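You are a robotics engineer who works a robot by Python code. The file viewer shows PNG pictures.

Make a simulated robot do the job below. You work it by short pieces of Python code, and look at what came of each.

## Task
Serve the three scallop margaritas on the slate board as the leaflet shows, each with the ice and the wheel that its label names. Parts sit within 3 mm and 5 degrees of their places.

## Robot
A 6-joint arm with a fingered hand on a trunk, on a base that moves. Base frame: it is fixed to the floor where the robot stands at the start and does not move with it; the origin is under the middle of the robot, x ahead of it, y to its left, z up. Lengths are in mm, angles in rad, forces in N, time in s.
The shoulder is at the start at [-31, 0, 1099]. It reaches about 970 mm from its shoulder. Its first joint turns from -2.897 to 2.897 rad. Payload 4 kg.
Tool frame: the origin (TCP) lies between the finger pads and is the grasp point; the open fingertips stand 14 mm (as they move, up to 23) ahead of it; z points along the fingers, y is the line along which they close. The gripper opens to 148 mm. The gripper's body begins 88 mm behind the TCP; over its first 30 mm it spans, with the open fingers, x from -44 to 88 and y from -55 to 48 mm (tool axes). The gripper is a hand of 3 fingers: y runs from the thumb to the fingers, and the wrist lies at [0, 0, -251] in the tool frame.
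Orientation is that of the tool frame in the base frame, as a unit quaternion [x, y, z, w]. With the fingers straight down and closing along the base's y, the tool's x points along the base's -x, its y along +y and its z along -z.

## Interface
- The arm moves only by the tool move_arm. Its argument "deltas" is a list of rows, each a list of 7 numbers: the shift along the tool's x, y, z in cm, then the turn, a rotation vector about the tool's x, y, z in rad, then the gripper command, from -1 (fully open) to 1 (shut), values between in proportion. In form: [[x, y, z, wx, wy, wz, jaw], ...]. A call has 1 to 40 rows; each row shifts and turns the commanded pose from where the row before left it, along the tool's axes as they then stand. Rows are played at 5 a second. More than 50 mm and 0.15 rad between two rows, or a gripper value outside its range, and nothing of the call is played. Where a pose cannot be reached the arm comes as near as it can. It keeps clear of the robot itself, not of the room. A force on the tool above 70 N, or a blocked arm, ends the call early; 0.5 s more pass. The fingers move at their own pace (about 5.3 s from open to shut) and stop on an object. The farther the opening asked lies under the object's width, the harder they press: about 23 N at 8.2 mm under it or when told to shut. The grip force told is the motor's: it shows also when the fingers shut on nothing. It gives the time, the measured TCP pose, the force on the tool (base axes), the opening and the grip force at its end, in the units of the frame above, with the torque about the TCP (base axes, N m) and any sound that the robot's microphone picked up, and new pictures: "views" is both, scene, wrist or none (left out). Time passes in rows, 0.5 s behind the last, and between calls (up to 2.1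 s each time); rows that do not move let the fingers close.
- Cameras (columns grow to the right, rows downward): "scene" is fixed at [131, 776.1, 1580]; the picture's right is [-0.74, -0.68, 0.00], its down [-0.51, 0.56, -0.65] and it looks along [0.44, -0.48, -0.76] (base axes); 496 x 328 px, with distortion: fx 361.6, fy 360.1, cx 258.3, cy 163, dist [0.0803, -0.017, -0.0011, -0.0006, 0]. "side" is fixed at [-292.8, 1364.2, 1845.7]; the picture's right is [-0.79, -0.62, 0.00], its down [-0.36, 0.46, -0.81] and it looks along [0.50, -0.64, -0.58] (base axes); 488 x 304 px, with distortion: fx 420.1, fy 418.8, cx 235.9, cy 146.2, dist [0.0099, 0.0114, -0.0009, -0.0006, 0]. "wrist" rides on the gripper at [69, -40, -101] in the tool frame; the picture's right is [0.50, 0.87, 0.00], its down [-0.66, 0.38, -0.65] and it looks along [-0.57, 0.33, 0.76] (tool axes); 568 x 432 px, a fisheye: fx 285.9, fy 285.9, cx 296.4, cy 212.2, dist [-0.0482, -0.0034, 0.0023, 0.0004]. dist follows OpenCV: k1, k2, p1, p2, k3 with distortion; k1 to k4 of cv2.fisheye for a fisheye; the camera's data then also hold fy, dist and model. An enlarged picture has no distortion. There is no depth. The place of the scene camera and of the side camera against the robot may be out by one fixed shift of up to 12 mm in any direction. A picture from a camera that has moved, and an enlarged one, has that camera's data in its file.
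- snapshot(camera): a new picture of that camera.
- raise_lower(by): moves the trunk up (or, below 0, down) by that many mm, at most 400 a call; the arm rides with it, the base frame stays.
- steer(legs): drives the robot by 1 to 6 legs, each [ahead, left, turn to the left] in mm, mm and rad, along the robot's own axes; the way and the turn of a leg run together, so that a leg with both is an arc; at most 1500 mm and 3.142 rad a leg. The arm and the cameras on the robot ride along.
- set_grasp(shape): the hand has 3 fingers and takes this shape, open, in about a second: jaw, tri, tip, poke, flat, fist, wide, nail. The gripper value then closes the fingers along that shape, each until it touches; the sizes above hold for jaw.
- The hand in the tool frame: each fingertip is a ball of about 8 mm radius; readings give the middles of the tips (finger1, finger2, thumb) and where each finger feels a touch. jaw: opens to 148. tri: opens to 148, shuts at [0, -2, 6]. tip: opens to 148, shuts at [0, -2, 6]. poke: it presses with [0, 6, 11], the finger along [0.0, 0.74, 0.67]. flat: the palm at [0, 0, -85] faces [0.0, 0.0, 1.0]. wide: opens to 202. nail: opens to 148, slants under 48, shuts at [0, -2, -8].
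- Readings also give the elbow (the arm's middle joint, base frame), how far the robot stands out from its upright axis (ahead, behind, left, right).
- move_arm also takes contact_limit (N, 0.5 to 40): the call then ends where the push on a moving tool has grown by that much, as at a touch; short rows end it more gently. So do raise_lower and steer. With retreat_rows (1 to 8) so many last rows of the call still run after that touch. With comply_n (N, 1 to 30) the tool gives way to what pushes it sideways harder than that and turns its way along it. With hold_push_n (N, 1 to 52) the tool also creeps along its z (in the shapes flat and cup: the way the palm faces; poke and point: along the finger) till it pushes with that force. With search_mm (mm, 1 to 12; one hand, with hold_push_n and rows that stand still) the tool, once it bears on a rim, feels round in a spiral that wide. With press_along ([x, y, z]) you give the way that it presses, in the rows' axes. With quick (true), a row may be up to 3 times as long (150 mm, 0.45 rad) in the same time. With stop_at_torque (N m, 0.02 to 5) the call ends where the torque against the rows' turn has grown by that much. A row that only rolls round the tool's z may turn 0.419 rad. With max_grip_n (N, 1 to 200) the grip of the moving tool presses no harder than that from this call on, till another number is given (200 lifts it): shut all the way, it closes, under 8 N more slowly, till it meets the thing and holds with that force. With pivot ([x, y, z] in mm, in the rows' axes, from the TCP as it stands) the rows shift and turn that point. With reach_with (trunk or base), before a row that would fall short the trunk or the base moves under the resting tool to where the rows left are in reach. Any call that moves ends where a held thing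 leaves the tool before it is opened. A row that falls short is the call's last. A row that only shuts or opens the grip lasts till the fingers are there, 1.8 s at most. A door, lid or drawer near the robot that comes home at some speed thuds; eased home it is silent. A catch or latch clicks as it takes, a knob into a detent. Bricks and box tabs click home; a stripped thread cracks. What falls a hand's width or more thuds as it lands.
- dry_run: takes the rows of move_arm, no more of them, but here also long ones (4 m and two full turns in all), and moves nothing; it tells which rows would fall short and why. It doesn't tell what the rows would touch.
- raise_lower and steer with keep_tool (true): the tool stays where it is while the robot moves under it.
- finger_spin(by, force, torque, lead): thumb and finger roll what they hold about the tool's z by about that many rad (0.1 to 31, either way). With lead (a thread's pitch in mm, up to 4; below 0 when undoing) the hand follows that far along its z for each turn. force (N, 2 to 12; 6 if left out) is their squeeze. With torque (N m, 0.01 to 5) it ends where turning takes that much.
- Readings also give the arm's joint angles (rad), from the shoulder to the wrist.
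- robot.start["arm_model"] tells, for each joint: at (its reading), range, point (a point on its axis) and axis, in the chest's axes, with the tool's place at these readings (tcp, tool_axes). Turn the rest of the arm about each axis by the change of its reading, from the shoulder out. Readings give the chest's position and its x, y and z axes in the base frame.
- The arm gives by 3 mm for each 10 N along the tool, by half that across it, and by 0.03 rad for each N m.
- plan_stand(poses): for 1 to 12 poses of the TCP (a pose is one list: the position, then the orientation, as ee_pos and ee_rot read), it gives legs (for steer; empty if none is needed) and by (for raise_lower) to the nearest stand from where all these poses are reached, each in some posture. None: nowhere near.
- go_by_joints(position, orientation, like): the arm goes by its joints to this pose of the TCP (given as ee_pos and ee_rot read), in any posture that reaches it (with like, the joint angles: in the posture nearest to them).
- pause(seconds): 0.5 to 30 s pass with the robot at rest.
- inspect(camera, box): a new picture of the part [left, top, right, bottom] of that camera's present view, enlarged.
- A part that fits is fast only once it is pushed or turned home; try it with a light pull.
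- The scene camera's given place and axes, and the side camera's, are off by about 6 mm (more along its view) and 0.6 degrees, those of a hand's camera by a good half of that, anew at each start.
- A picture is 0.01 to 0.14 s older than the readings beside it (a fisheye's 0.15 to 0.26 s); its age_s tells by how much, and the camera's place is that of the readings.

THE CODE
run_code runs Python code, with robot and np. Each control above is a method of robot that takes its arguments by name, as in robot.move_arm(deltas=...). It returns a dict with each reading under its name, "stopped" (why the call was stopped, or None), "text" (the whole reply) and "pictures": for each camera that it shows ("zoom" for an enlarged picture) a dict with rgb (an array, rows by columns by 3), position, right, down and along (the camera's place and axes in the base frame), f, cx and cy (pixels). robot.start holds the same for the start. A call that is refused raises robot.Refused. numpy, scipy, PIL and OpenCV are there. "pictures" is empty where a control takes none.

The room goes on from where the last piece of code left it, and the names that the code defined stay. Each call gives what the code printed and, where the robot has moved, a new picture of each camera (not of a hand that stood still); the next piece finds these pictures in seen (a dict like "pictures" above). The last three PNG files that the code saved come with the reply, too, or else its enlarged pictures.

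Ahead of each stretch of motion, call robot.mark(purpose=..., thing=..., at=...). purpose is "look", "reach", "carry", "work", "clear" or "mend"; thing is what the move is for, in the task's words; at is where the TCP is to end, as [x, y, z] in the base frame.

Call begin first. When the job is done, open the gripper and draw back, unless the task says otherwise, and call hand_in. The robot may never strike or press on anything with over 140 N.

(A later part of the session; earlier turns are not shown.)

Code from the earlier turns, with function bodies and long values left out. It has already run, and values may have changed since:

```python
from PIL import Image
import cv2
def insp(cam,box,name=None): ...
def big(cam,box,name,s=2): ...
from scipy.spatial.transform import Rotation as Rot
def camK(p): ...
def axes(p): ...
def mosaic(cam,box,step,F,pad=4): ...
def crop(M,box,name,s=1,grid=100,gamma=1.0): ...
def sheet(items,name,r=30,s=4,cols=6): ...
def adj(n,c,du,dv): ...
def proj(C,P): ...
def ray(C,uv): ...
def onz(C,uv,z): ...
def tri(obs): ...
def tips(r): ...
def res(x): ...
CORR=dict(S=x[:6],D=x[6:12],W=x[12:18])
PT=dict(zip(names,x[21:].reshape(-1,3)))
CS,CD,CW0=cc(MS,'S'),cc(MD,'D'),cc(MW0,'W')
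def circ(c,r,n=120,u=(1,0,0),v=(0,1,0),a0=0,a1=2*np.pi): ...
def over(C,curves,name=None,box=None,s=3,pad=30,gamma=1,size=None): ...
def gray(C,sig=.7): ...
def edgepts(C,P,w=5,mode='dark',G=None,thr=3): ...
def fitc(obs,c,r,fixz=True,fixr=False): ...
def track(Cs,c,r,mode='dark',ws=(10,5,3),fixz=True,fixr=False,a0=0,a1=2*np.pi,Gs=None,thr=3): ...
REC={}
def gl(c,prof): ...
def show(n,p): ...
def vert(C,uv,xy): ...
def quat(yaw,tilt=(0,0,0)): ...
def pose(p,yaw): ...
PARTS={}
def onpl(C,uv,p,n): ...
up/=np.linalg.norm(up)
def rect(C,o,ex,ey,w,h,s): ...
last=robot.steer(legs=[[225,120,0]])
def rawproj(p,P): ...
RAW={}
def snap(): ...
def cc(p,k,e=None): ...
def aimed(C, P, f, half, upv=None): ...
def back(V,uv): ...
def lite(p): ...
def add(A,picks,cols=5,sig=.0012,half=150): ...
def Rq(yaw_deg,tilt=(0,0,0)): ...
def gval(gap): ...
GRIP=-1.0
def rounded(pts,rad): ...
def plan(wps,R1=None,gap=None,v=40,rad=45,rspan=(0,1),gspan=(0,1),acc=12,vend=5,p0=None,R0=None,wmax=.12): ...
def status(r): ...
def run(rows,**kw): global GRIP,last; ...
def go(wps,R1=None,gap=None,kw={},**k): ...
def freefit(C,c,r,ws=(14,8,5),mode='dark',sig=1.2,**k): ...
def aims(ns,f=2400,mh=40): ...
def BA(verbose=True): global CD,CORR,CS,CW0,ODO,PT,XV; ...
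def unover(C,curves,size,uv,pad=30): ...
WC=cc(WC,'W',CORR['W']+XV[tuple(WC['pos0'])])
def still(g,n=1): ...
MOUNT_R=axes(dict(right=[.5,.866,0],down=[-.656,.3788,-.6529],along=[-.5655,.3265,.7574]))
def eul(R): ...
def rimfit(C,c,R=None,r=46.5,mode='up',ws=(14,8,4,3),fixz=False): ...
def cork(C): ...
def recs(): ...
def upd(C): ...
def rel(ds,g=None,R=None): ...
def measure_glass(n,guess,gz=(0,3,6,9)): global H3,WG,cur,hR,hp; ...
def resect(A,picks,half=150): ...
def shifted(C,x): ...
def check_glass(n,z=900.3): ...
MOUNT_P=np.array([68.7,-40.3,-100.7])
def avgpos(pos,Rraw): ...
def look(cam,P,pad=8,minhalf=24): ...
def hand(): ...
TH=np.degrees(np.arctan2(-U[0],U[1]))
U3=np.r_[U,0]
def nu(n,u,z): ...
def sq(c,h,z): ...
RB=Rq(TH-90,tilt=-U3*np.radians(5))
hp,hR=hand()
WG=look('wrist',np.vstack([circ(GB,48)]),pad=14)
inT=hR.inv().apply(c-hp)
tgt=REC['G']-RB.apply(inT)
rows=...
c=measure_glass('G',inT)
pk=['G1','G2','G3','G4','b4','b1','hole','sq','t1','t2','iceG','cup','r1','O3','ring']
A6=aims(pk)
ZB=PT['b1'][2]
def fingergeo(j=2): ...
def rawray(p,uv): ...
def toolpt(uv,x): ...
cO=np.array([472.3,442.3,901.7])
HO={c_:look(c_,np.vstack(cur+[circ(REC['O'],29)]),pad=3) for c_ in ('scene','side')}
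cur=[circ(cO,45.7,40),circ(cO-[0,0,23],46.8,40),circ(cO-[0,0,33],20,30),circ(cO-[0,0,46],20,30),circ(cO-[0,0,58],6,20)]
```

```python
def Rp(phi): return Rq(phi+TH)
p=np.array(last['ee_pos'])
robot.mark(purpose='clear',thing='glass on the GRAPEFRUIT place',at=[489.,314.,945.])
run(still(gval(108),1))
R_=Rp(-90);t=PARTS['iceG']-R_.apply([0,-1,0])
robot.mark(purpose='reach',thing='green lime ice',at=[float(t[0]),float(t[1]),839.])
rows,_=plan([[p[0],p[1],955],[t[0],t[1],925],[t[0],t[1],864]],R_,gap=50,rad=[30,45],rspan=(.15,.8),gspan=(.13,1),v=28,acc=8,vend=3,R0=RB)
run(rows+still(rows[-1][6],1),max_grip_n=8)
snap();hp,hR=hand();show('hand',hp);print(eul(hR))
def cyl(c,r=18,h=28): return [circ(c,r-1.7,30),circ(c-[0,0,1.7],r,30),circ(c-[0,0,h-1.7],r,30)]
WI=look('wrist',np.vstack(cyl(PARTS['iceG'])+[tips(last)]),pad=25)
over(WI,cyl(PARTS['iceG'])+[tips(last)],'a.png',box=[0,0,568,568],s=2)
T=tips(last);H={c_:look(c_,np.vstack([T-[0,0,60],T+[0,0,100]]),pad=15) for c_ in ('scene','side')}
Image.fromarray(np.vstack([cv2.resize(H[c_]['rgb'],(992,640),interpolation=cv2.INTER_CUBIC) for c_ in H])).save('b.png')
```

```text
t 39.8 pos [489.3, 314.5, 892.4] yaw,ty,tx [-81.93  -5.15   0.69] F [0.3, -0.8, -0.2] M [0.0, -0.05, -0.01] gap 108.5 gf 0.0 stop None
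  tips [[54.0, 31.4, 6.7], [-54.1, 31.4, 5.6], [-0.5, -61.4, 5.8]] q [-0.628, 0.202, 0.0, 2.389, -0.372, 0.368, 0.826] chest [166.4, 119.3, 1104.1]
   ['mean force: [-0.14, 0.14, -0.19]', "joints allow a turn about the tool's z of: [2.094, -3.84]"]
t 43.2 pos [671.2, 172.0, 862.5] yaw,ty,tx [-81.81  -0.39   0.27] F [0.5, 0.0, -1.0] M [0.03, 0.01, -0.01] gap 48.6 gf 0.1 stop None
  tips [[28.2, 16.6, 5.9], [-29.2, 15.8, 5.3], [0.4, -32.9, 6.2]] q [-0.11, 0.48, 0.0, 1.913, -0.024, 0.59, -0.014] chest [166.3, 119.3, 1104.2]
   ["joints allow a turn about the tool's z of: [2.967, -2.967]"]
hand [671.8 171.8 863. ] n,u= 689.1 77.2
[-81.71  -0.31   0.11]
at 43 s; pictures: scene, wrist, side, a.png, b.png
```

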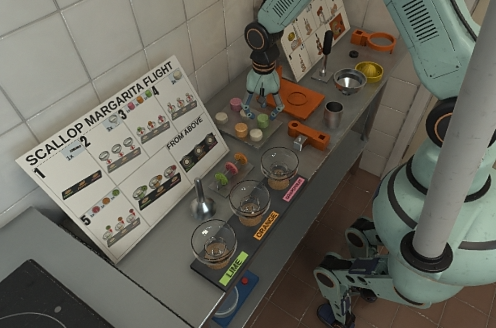

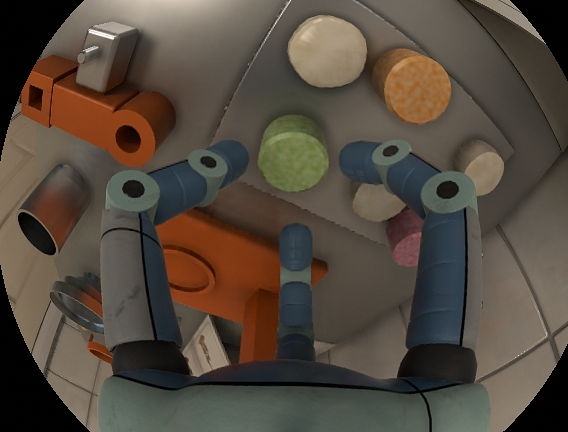

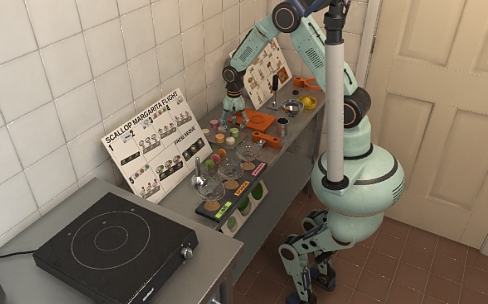

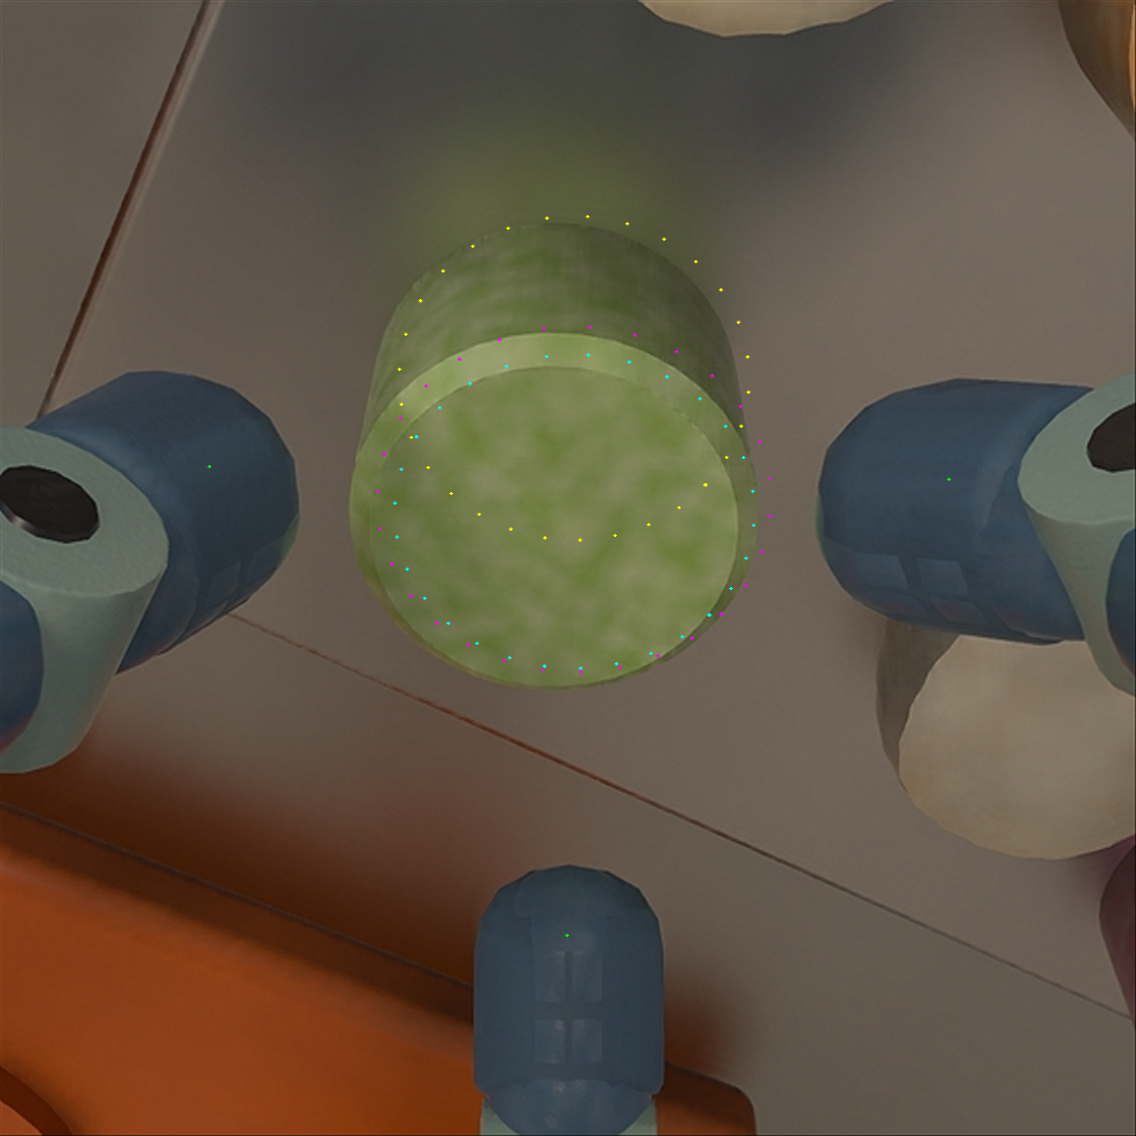

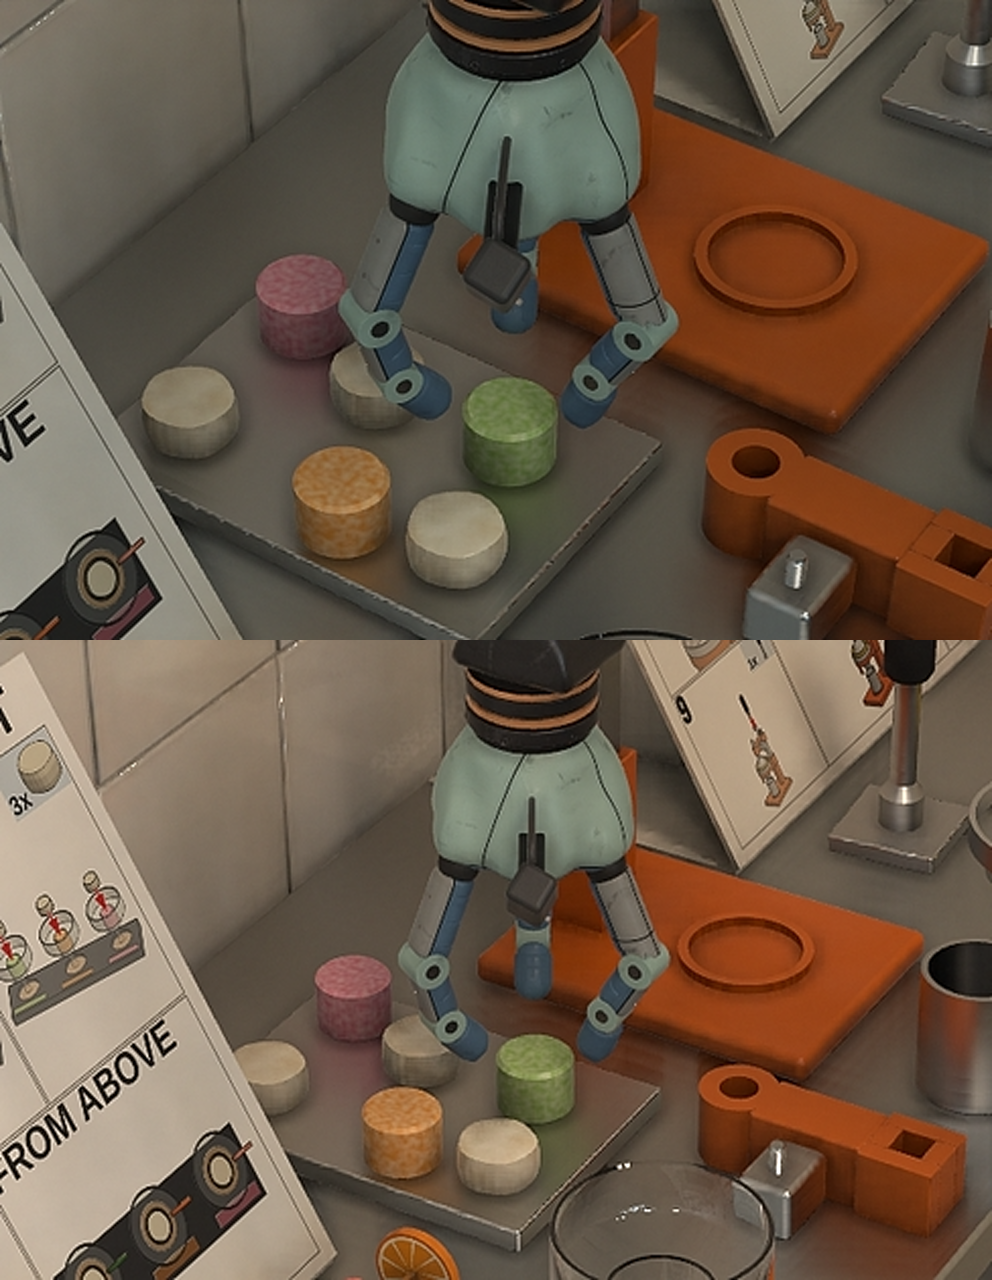

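```python
j2,j3=toolpt((133,189),10.5),toolpt((207,162),9.5);print(j2,j3)
ptsI=np.array([(370,520),(739,530),(555,366),(555,686),(425,410),(690,420)])/2
for z in (838,839,840,841): print(fitc([(WI,ptsI)],np.r_[PARTS['iceG'][:2],z],16.5))
pk=['hole','sq','iceG','iceO','t2','t1','cup','ring']
A7={n:aimed(look('wrist',PT[n],minhalf=50),PT[n],1000,150) for n in ['hole','sq','iceG','iceO','cup']}
sheet([(n,A7[n],(150,150)) for n in A7],'b.png',r=150,s=1,cols=5)
```

```text
[ 59.41232453 -47.86072797] [ 42.90854392 -19.79613796]
(array([670.04406751, 170.23279675, 838.        ]), np.float64(16.985557972763697), np.float64(0.0295992158786742))
(array([669.6743406 , 170.72259637, 839.        ]), np.float64(16.8542122659415), np.float64(0.029388112428405222))
(array([669.3046139 , 171.21239632, 840.        ]), np.float64(16.722866722757075), np.float64(0.029176584412123674))
(array([668.93488741, 171.70219661, 841.        ]), np.float64(16.59152134181562), np.float64(0.028964635292080487))
at 43 s; pictures: b.png
```

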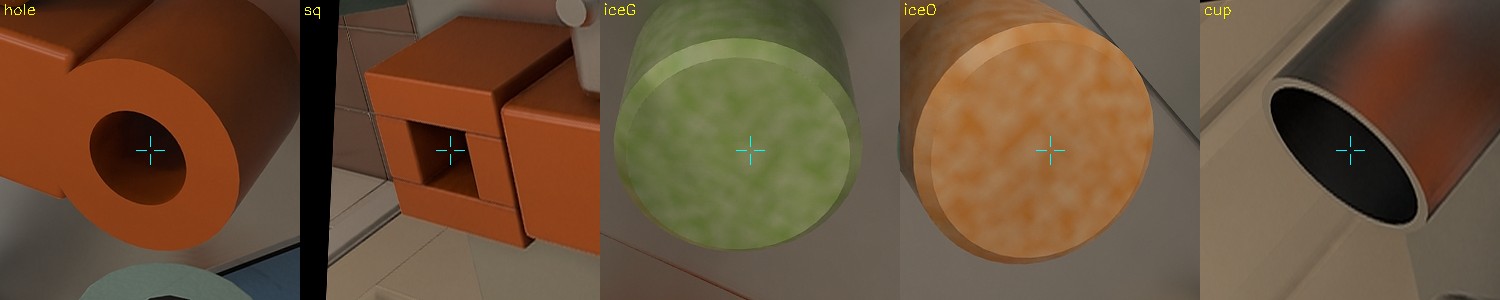

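```python
add(A7,dict(hole=(138,158),sq=(443,159),iceG=(736,154),iceO=(1042,149),cup=(1345,155)),sig=.002)
rows,_=plan([[670.5,171.1,839.8]],Rp(-90),v=15,acc=8,vend=3,p0=hp,R0=hR)
run(rows+still(gval(22),1),max_grip_n=8)
snap();hp,hR=hand();show('hand',hp);print(eul(hR))
c0=np.r_[hp[:2],839];WI=look('wrist',np.vstack(cyl(c0)),pad=30)
over(WI,cyl(c0)+[tips(last)],'a.png',box=[0,0,568,568],s=2)
```

```text
t 45.0 pos [670.1, 171.6, 839.6] yaw,ty,tx [-82.3    0.08  -0.09] F [-0.1, -0.4, -0.3] M [0.01, -0.01, -0.01] gap 35.5 gf 5.4 stop None
  tips [[21.8, 11.9, 5.4], [-21.2, 12.1, 5.4], [-0.1, -23.6, 5.0]] q [-0.11, 0.529, 0.0, 1.911, -0.035, 0.55, 0.005] chest [166.4, 119.3, 1104.1]
   ['touch: [[15.4, 8.6, 5.6], [-16.1, 8.8, 4.7], [0.9, -18.7, 4.5]]', "joints allow a turn about the tool's z of: [2.967, -2.967]"]
hand [670.6 171.2 839.6] n,u= 687.9 76.8
[-82.29   0.05  -0.16]
at 45 s; pictures: scene, wrist, side, a.png
```

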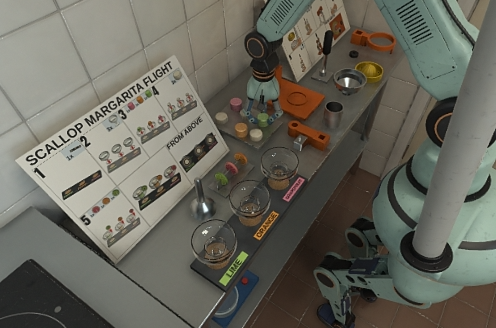

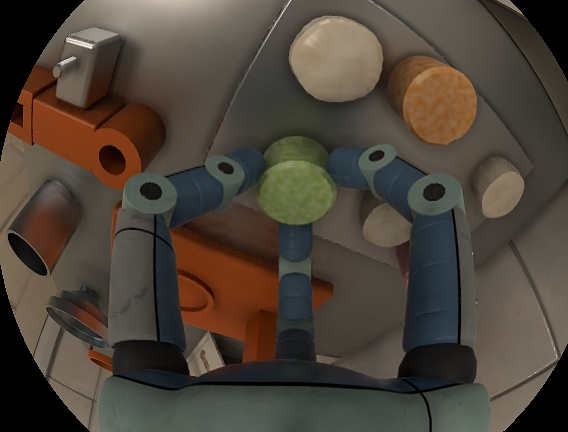

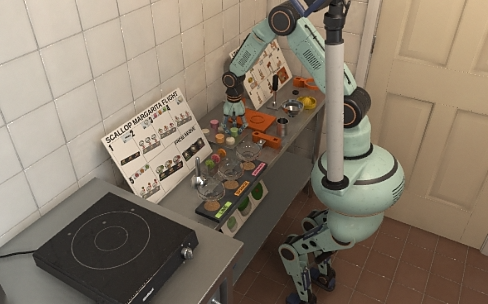

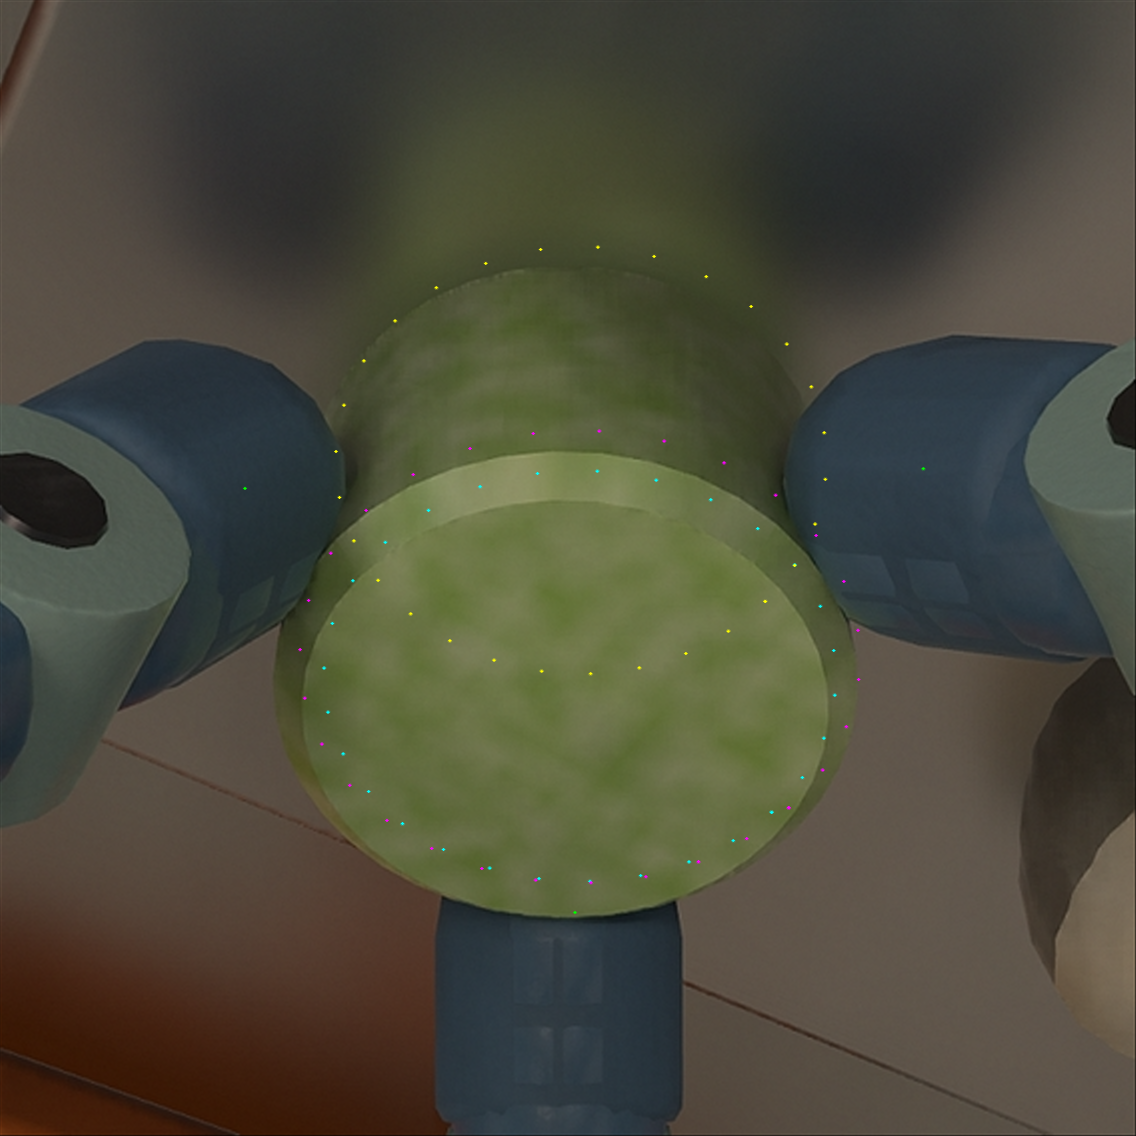

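```python
GC=dict(L=np.array([453.5,572.2,901.7]),O=np.array([472.3,442.3,901.7]),G=np.array([489.5,314.3,901.7]))
for n in 'LOG':
    cur=[circ(GC[n],45.7,40)];H={c_:look(c_,np.vstack(cur),pad=5) for c_ in ('scene','side')}
    GC[n]=track([H['scene'],H['side']],GC[n],45.7,ws=(6,4,3))[0];print(n,GC[n].round(2))
REFI=dict(W=WI,hp=hp,hR=hR)
t=GC['L'];R_=Rp(-50)
robot.mark(purpose='carry',thing='green lime ice into the LIME glass',at=[float(t[0]),float(t[1]),890.])
rows,_=plan([[hp[0],hp[1],900],nu(620,230,955),[t[0],t[1],955],[t[0],t[1],908]],R_,rad=[35,70,28],rspan=(.12,.8),v=40,acc=8,vend=3,p0=hp,R0=hR)
run(rows+still(GRIP,1))
def hover_view(n,h=28,r=18.5,top=-2.6,dz=2):
    global hp,hR,WI,H,cur,cI,cW
    snap();hp,hR=hand();show('hand',hp);print(eul(hR))
    WI=look('wrist',circ(GC[n],48),pad=6);G=gray(WI,1);best=None
    for d in (0,2,4):
        c,r_,e=rimfit(WI,GC[n]+[0,0,d],ws=(14,8,4,3));pts=edgepts(WI,circ(c,46.5,160),2,'up',G,6)
        k=(abs(np.linalg.norm(onz(WI,pts,c[2])[:,:2]-c[:2],axis=1)-46.5)<.3).sum()
        if best is None or k>best[0]: best=(k,c,e)
    k,cW,e=best;cI=hp+hR.apply([0,-.5,top]);print('rim by wrist',cW.round(2),k,round(e,2),'model',GC[n].round(2),'part',cI.round(2))
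    over(WI,[circ(cW,46.5,60),circ(cW-[0,0,30.5],20,40),circ(cI,r-2,30),circ(cI-[0,0,h-1.7],r,30)],'a.png',box=[0,0,568,568],s=2)
    cur=[circ(GC[n],45.7,40),circ(GC[n]-[0,0,30.5],20,30),circ(cI-[0,0,dz],r-2,30),circ(cI-[0,0,dz+h-1.7],r,30)]
    H={c_:look(c_,np.vstack(cur),pad=5) for c_ in ('scene','side')}
    Image.fromarray(np.hstack([over(H[c_],cur,size=800) for c_ in H])).save('c.png')
hover_view('L')
```

```text
L [453.52 572.25 901.7 ]
O [472.31 442.38 901.7 ]
G [490.1  314.16 901.7 ]
t 48.9 pos [452.5, 574.2, 910.0] yaw,ty,tx [-41.94   0.19  -0.17] F [-0.8, -0.4, -0.1] M [-0.02, 0.0, -0.02] gap 34.4 gf 5.1 stop None
  tips [[21.1, 12.7, 5.6], [-21.0, 10.8, 4.8], [-0.1, -24.5, 5.8]] q [-1.073, 0.559, 0.0, 1.723, -0.188, 0.801, 0.365] chest [166.4, 119.4, 1104.2]
   ['touch: [[17.7, 7.4, 6.6], [-16.1, 8.0, 4.4], [0.7, -18.6, 5.8]]', "joints allow a turn about the tool's z of: [2.618, -3.316]"]
hand [453.3 574.  910.7] n,u= 528.3 505.8
[-41.94   0.15  -0.19]
rim by wrist [453.61 570.93 902.86] 94 0.08 model [453.52 572.25 901.7 ] part [453.01 573.6  913.28]
at 49 s; pictures: scene, wrist, side, a.png, c.png
```

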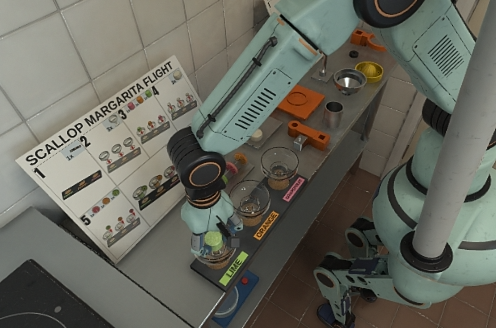

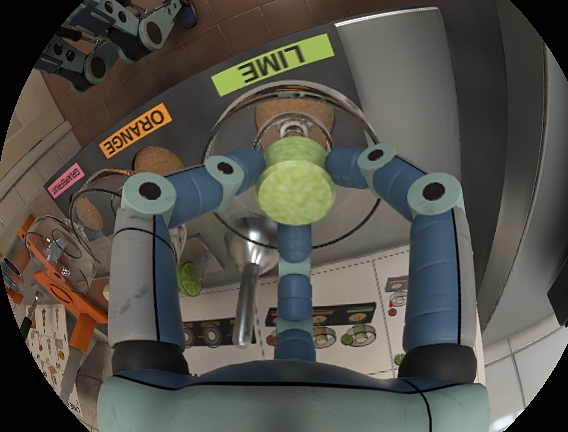

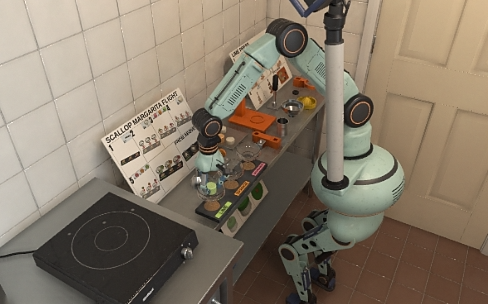

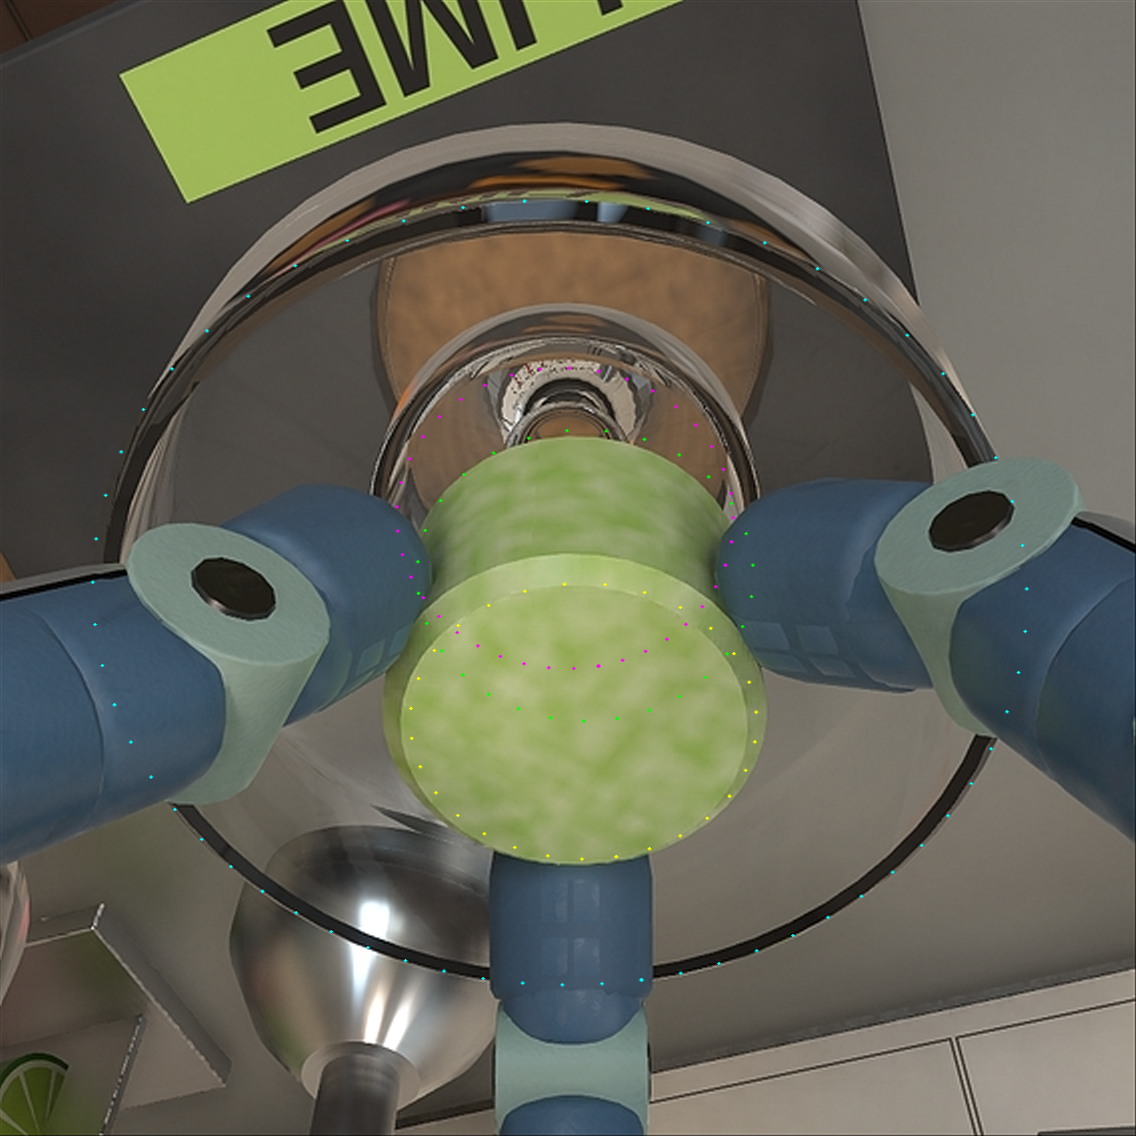

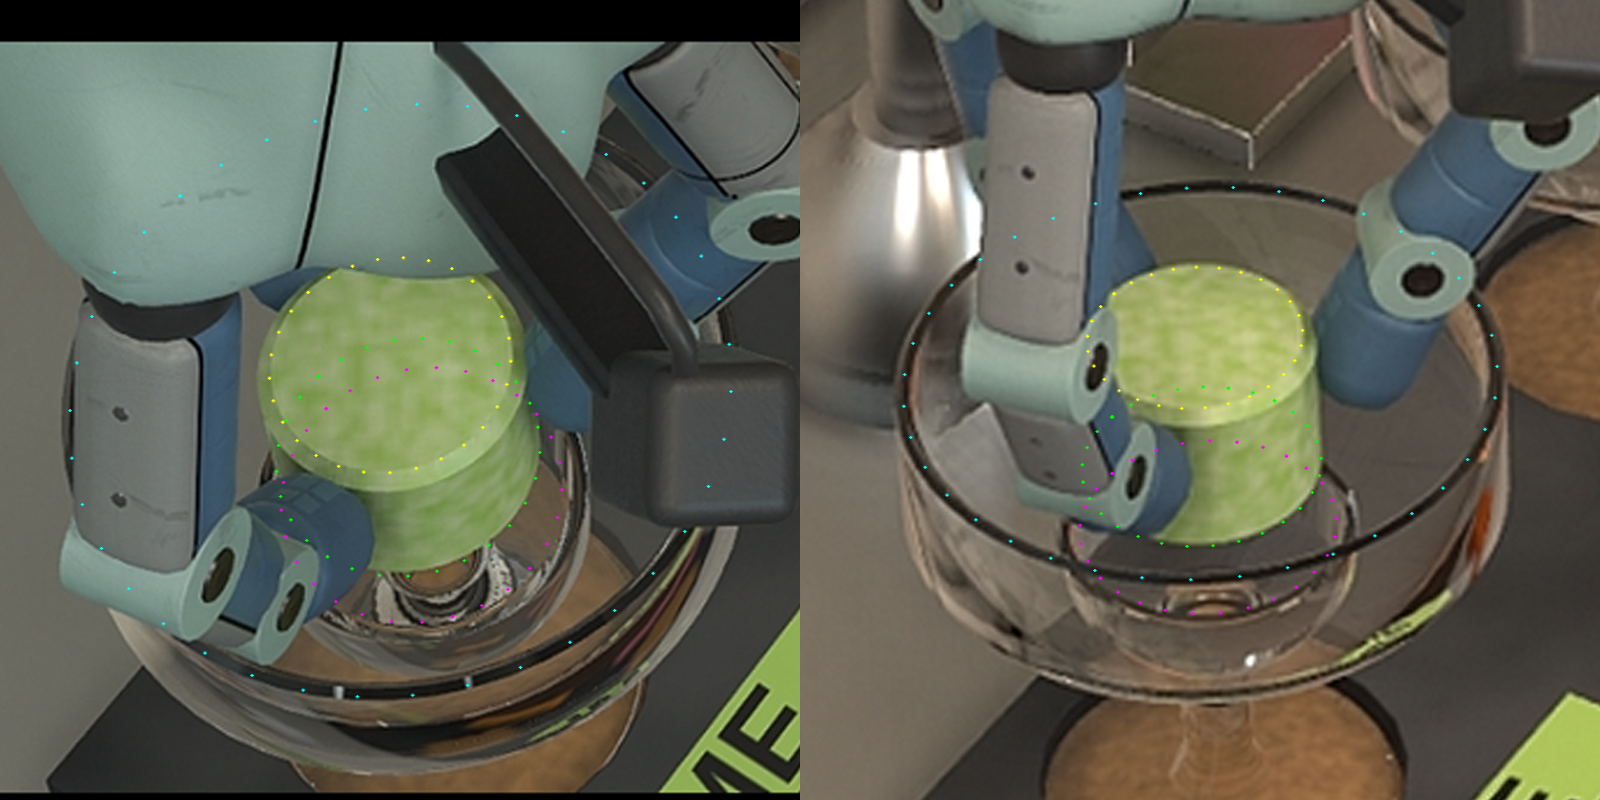

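```python
print(toolpt((150,191),10.5),toolpt((225,168.5),9.5))
run(rel([[.6,-1.7,-4.5],[0,0,-5],[0,0,-4],[0,0,-3],[0,0,-3],[0,0,-2]]),contact_limit=2)
hover_view('L')
```

```text
[ 54.57968219 -45.77193394] [ 35.88619434 -18.9499893 ]
t 50.2 pos [454.9, 571.3, 901.6] yaw,ty,tx [-41.94   0.15  -0.07] F [-0.4, -0.2, 1.0] M [0.05, -0.02, -0.02] gap 34.3 gf 7.2 stop stopped in row 4: the force on the tool changed by as much as was asked; the commanded pose now lies on the row's line, as far along as the tool got
  tips [[21.5, 11.5, 4.9], [-21.0, 10.8, 4.8], [-0.3, -23.7, 5.8]] q [-1.066, 0.571, 0.0, 1.733, -0.192, 0.777, 0.365] chest [166.3, 119.2, 1104.1]
   ['touch: [[17.4, 8.2, 4.8], [-16.5, 7.3, 4.9], [0.3, -19.0, 5.2]]', "joints allow a turn about the tool's z of: [2.618, -3.316]", "stopped in row 4: the force on the tool changed by as much as was asked; the commanded pose now lies on the row's line, as far along as the tool got"]
hand [455.4 571.7 901.5] n,u= 530.1 503.2
[-42.     0.09  -0.16]
rim by wrist [454.4  570.73 903.87] 105 0.11 model [453.52 572.25 901.7 ] part [455.05 571.34 904.12]
at 50 s; pictures: scene, wrist, side, a.png, c.png
```

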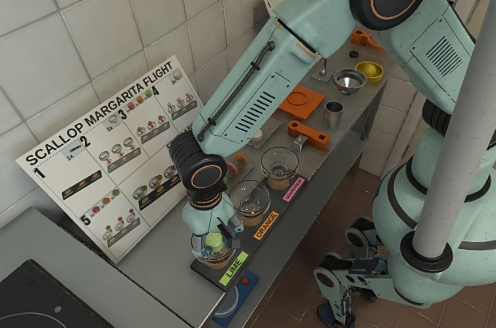

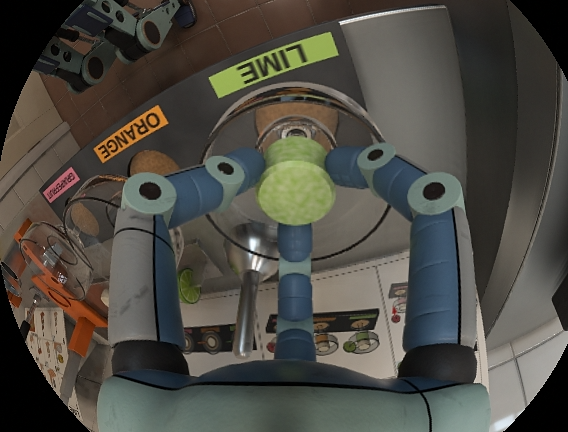

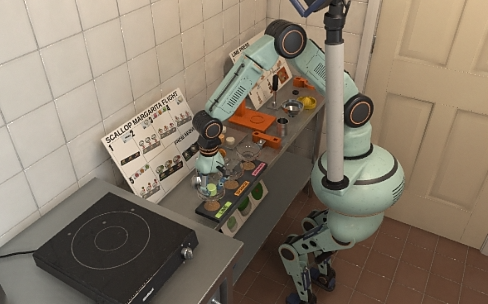

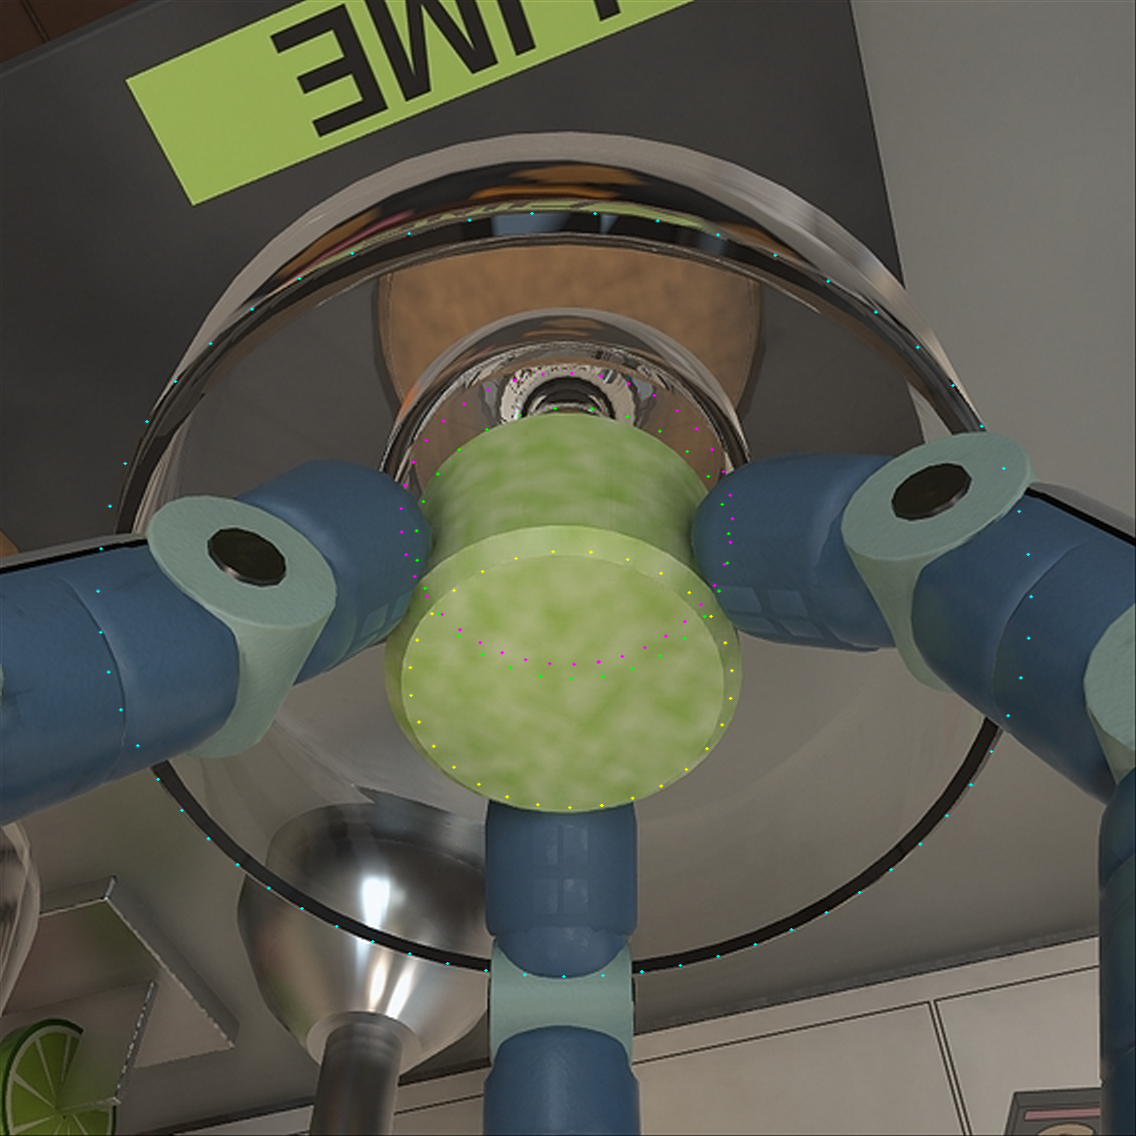

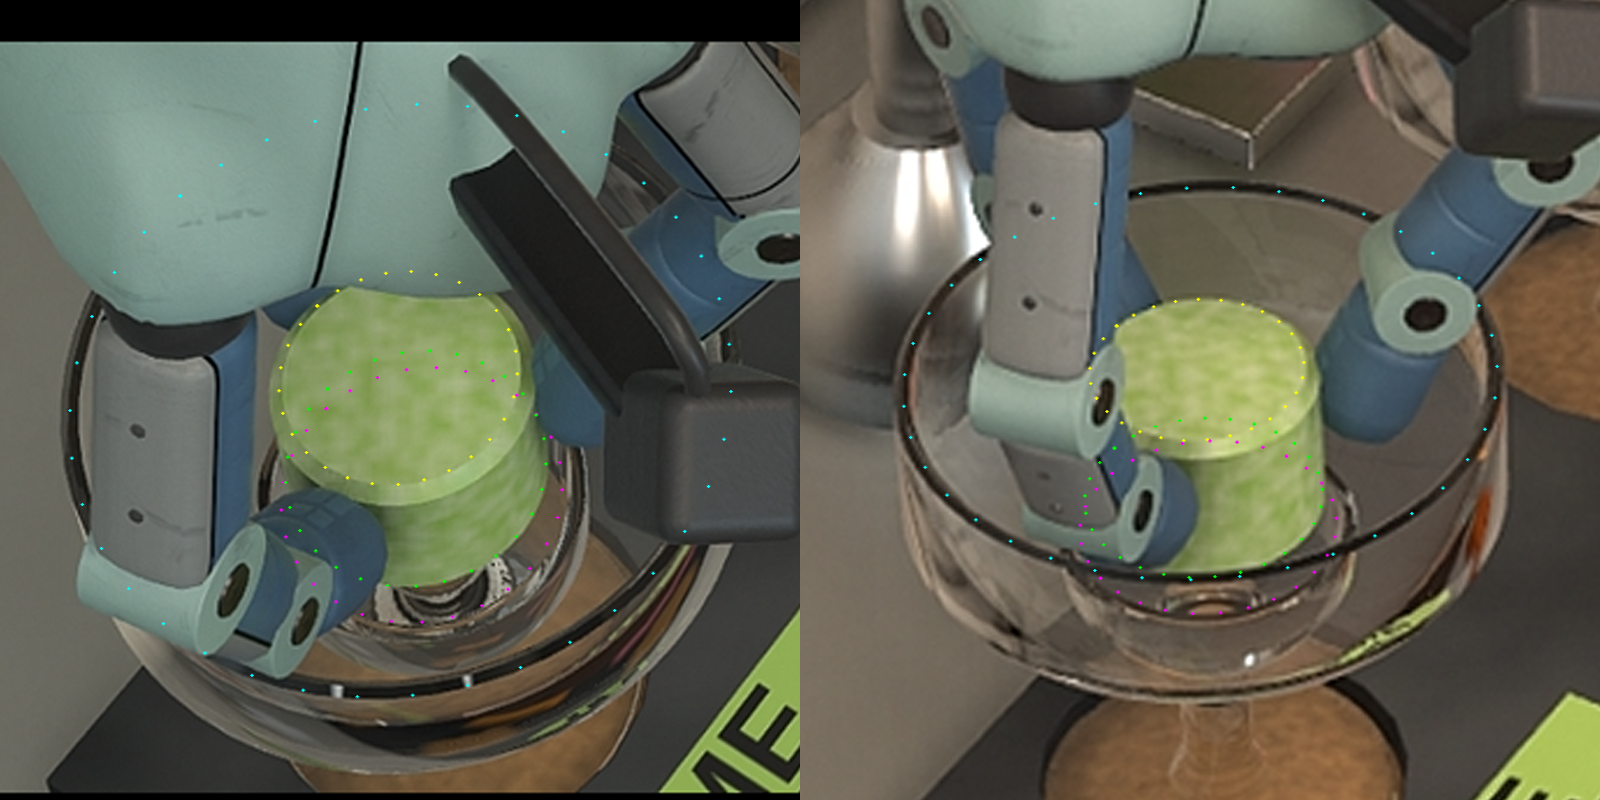

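```python
run(rel([[-.3,.5,-1.5],[0,0,-2],[0,0,-2.5],[0,0,-2.5],[0,0,-2.5],[0,0,-2]]),contact_limit=3.5)
hover_view('L')
```

```text
t 51.2 pos [454.1, 571.6, 901.1] yaw,ty,tx [-41.94   0.15  -0.07] F [0.1, -0.5, 0.8] M [0.01, 0.0, 0.02] gap 34.1 gf 8.2 stop stopped in row 2: the force on the tool changed by as much as was asked; the commanded pose now lies on the row's line, as far along as the tool got
  tips [[21.5, 11.5, 4.9], [-21.0, 10.8, 4.8], [-0.3, -23.7, 5.8]] q [-1.068, 0.571, 0.0, 1.733, -0.192, 0.777, 0.365] chest [166.3, 119.2, 1104.1]
   ['touch: [[17.2, 7.4, 4.9], [-15.8, 8.3, 5.1], [0.5, -19.3, 6.3]]', "joints allow a turn about the tool's z of: [2.618, -3.316]", "stopped in row 2: the force on the tool changed by as much as was asked; the commanded pose now lies on the row's line, as far along as the tool got"]
hand [454.2 571.5 901. ] n,u= 528.9 503.2
[-42.03   0.1   -0.18]
rim by wrist [454.11 570.86 903.66] 94 0.16 model [453.52 572.25 901.7 ] part [453.89 571.1  903.61]
at 51 s; pictures: scene, wrist, side, a.png, c.png
```

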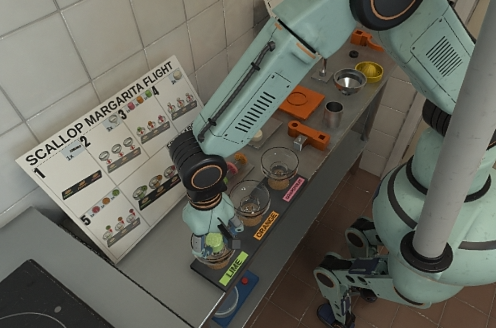

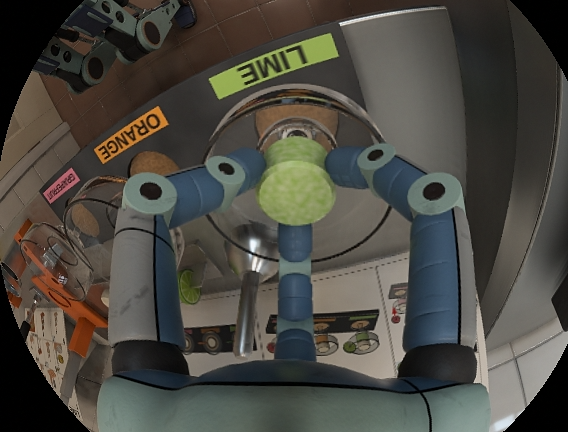

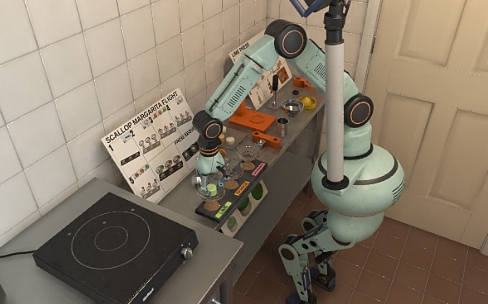

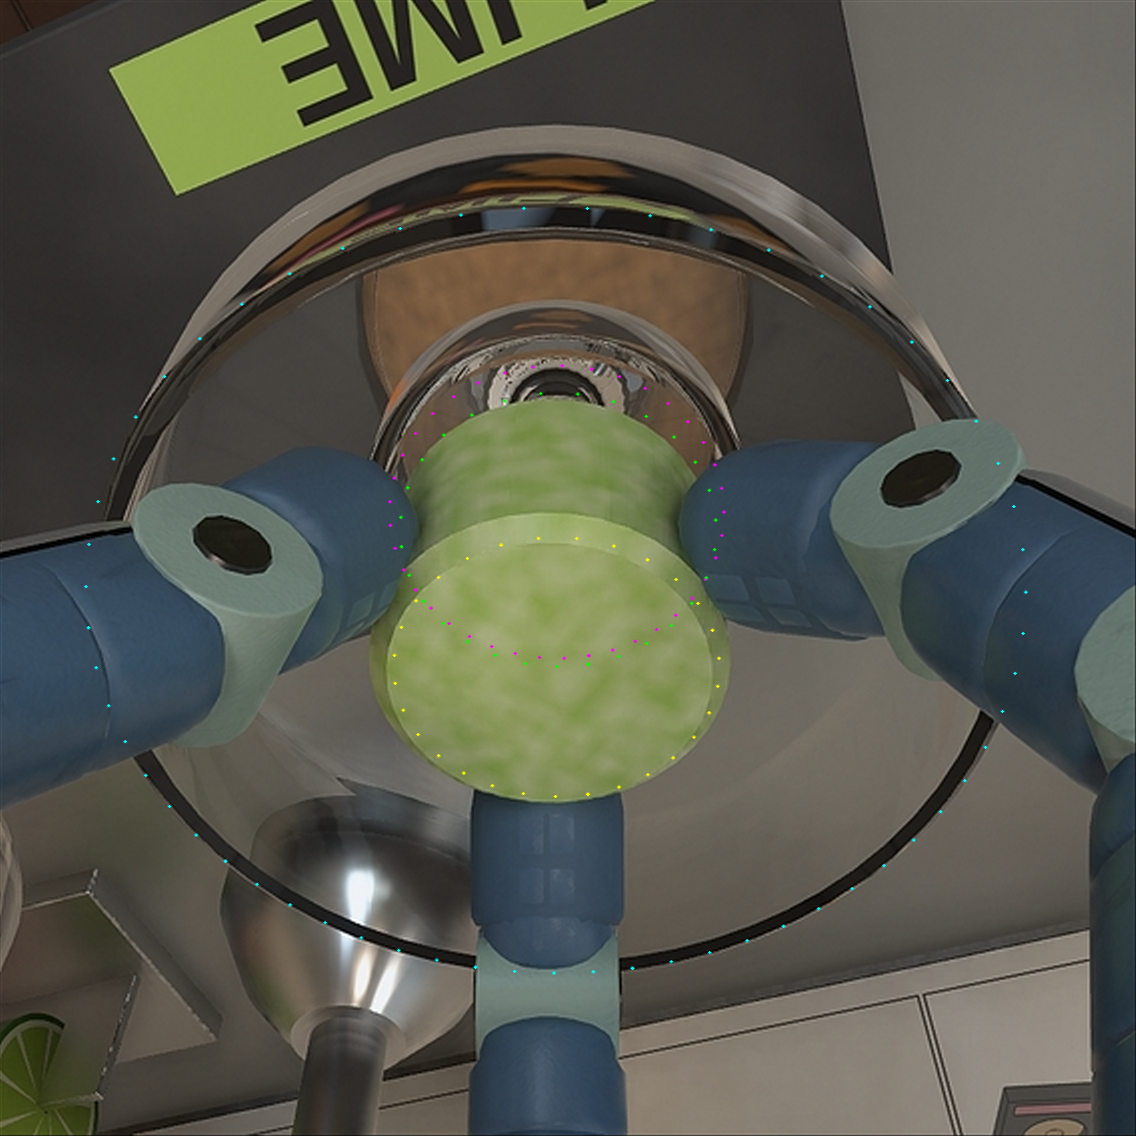

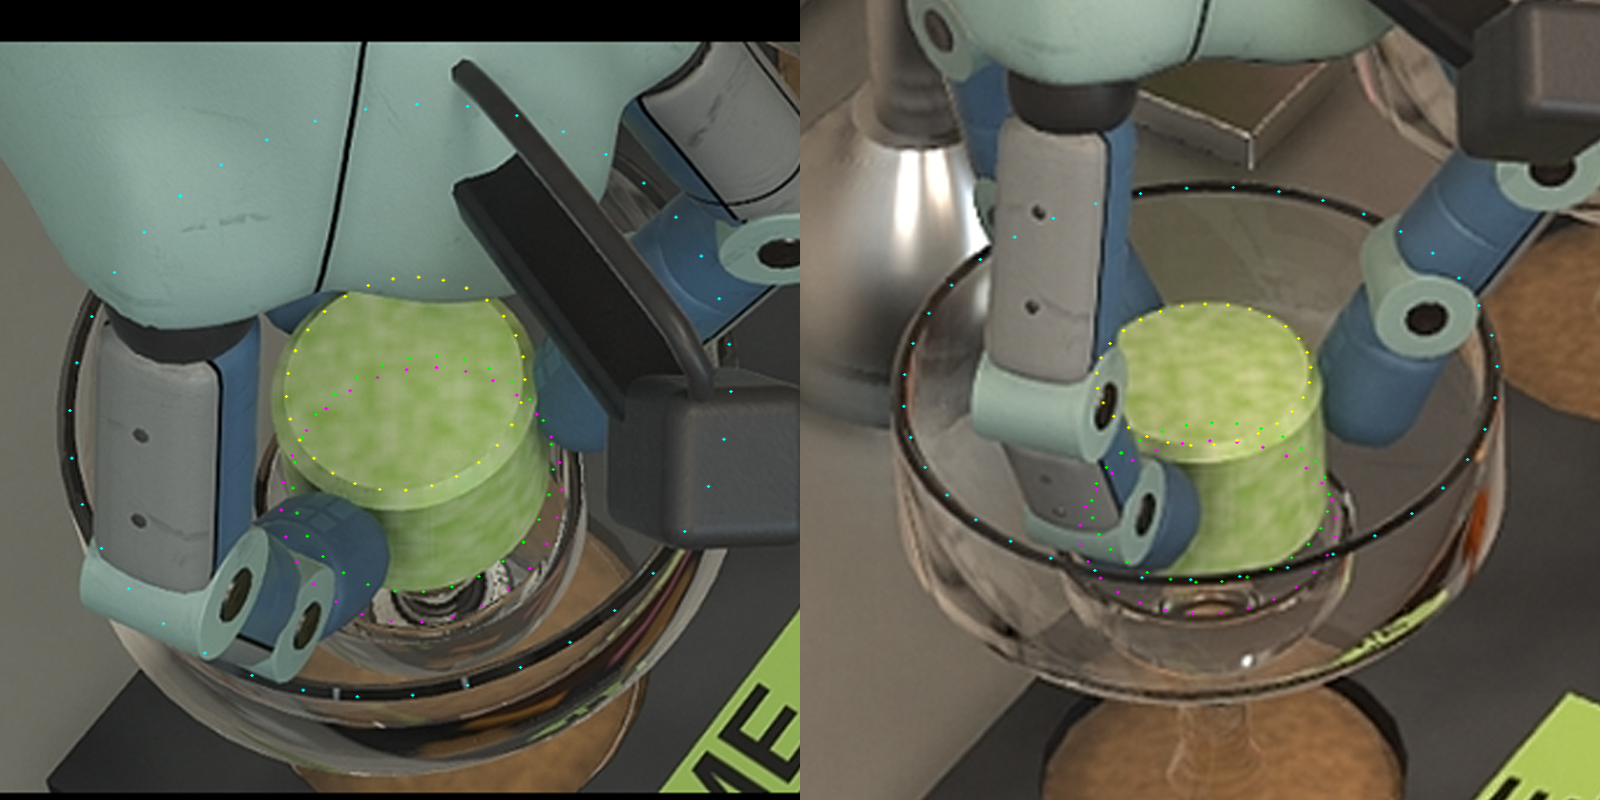

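```python
print(track([H['scene'],H['side']],GC['L'],45.7,ws=(6,4,3)))
b=cI-[0,0,28];Z1=look('wrist',circ(b,25),pad=2);Image.fromarray(Z1['rgb']).resize((1136,1136),Image.BICUBIC).save('a.png')
Hs={c_:look(c_,np.vstack([circ(b,24),circ(cI,19),circ(b-[0,0,22],20)]),pad=1,minhalf=12) for c_ in ('scene','side')}
Image.fromarray(np.vstack([cv2.resize(Hs[c_]['rgb'],(992,640),interpolation=cv2.INTER_CUBIC) for c_ in Hs])).save('b.png')
W_=cc(WC,'W');c_,_,_=rimfit(W_,np.array([689,-250,891.]),ws=(12,6,4,3));print(c_)
over(W_,[circ(c_-[0,0,28],20,40),circ(c_-[0,0,42],20,40)],'c.png',size=1100,pad=25)
```

```text
(array([453.80254496, 572.67298642, 901.7       ]), np.float64(45.70361320875308), np.float64(0.2019400658758812))
[ 688.90075365 -250.37660916  889.68921103]
at 51 s; pictures: a.png, b.png, c.png
```

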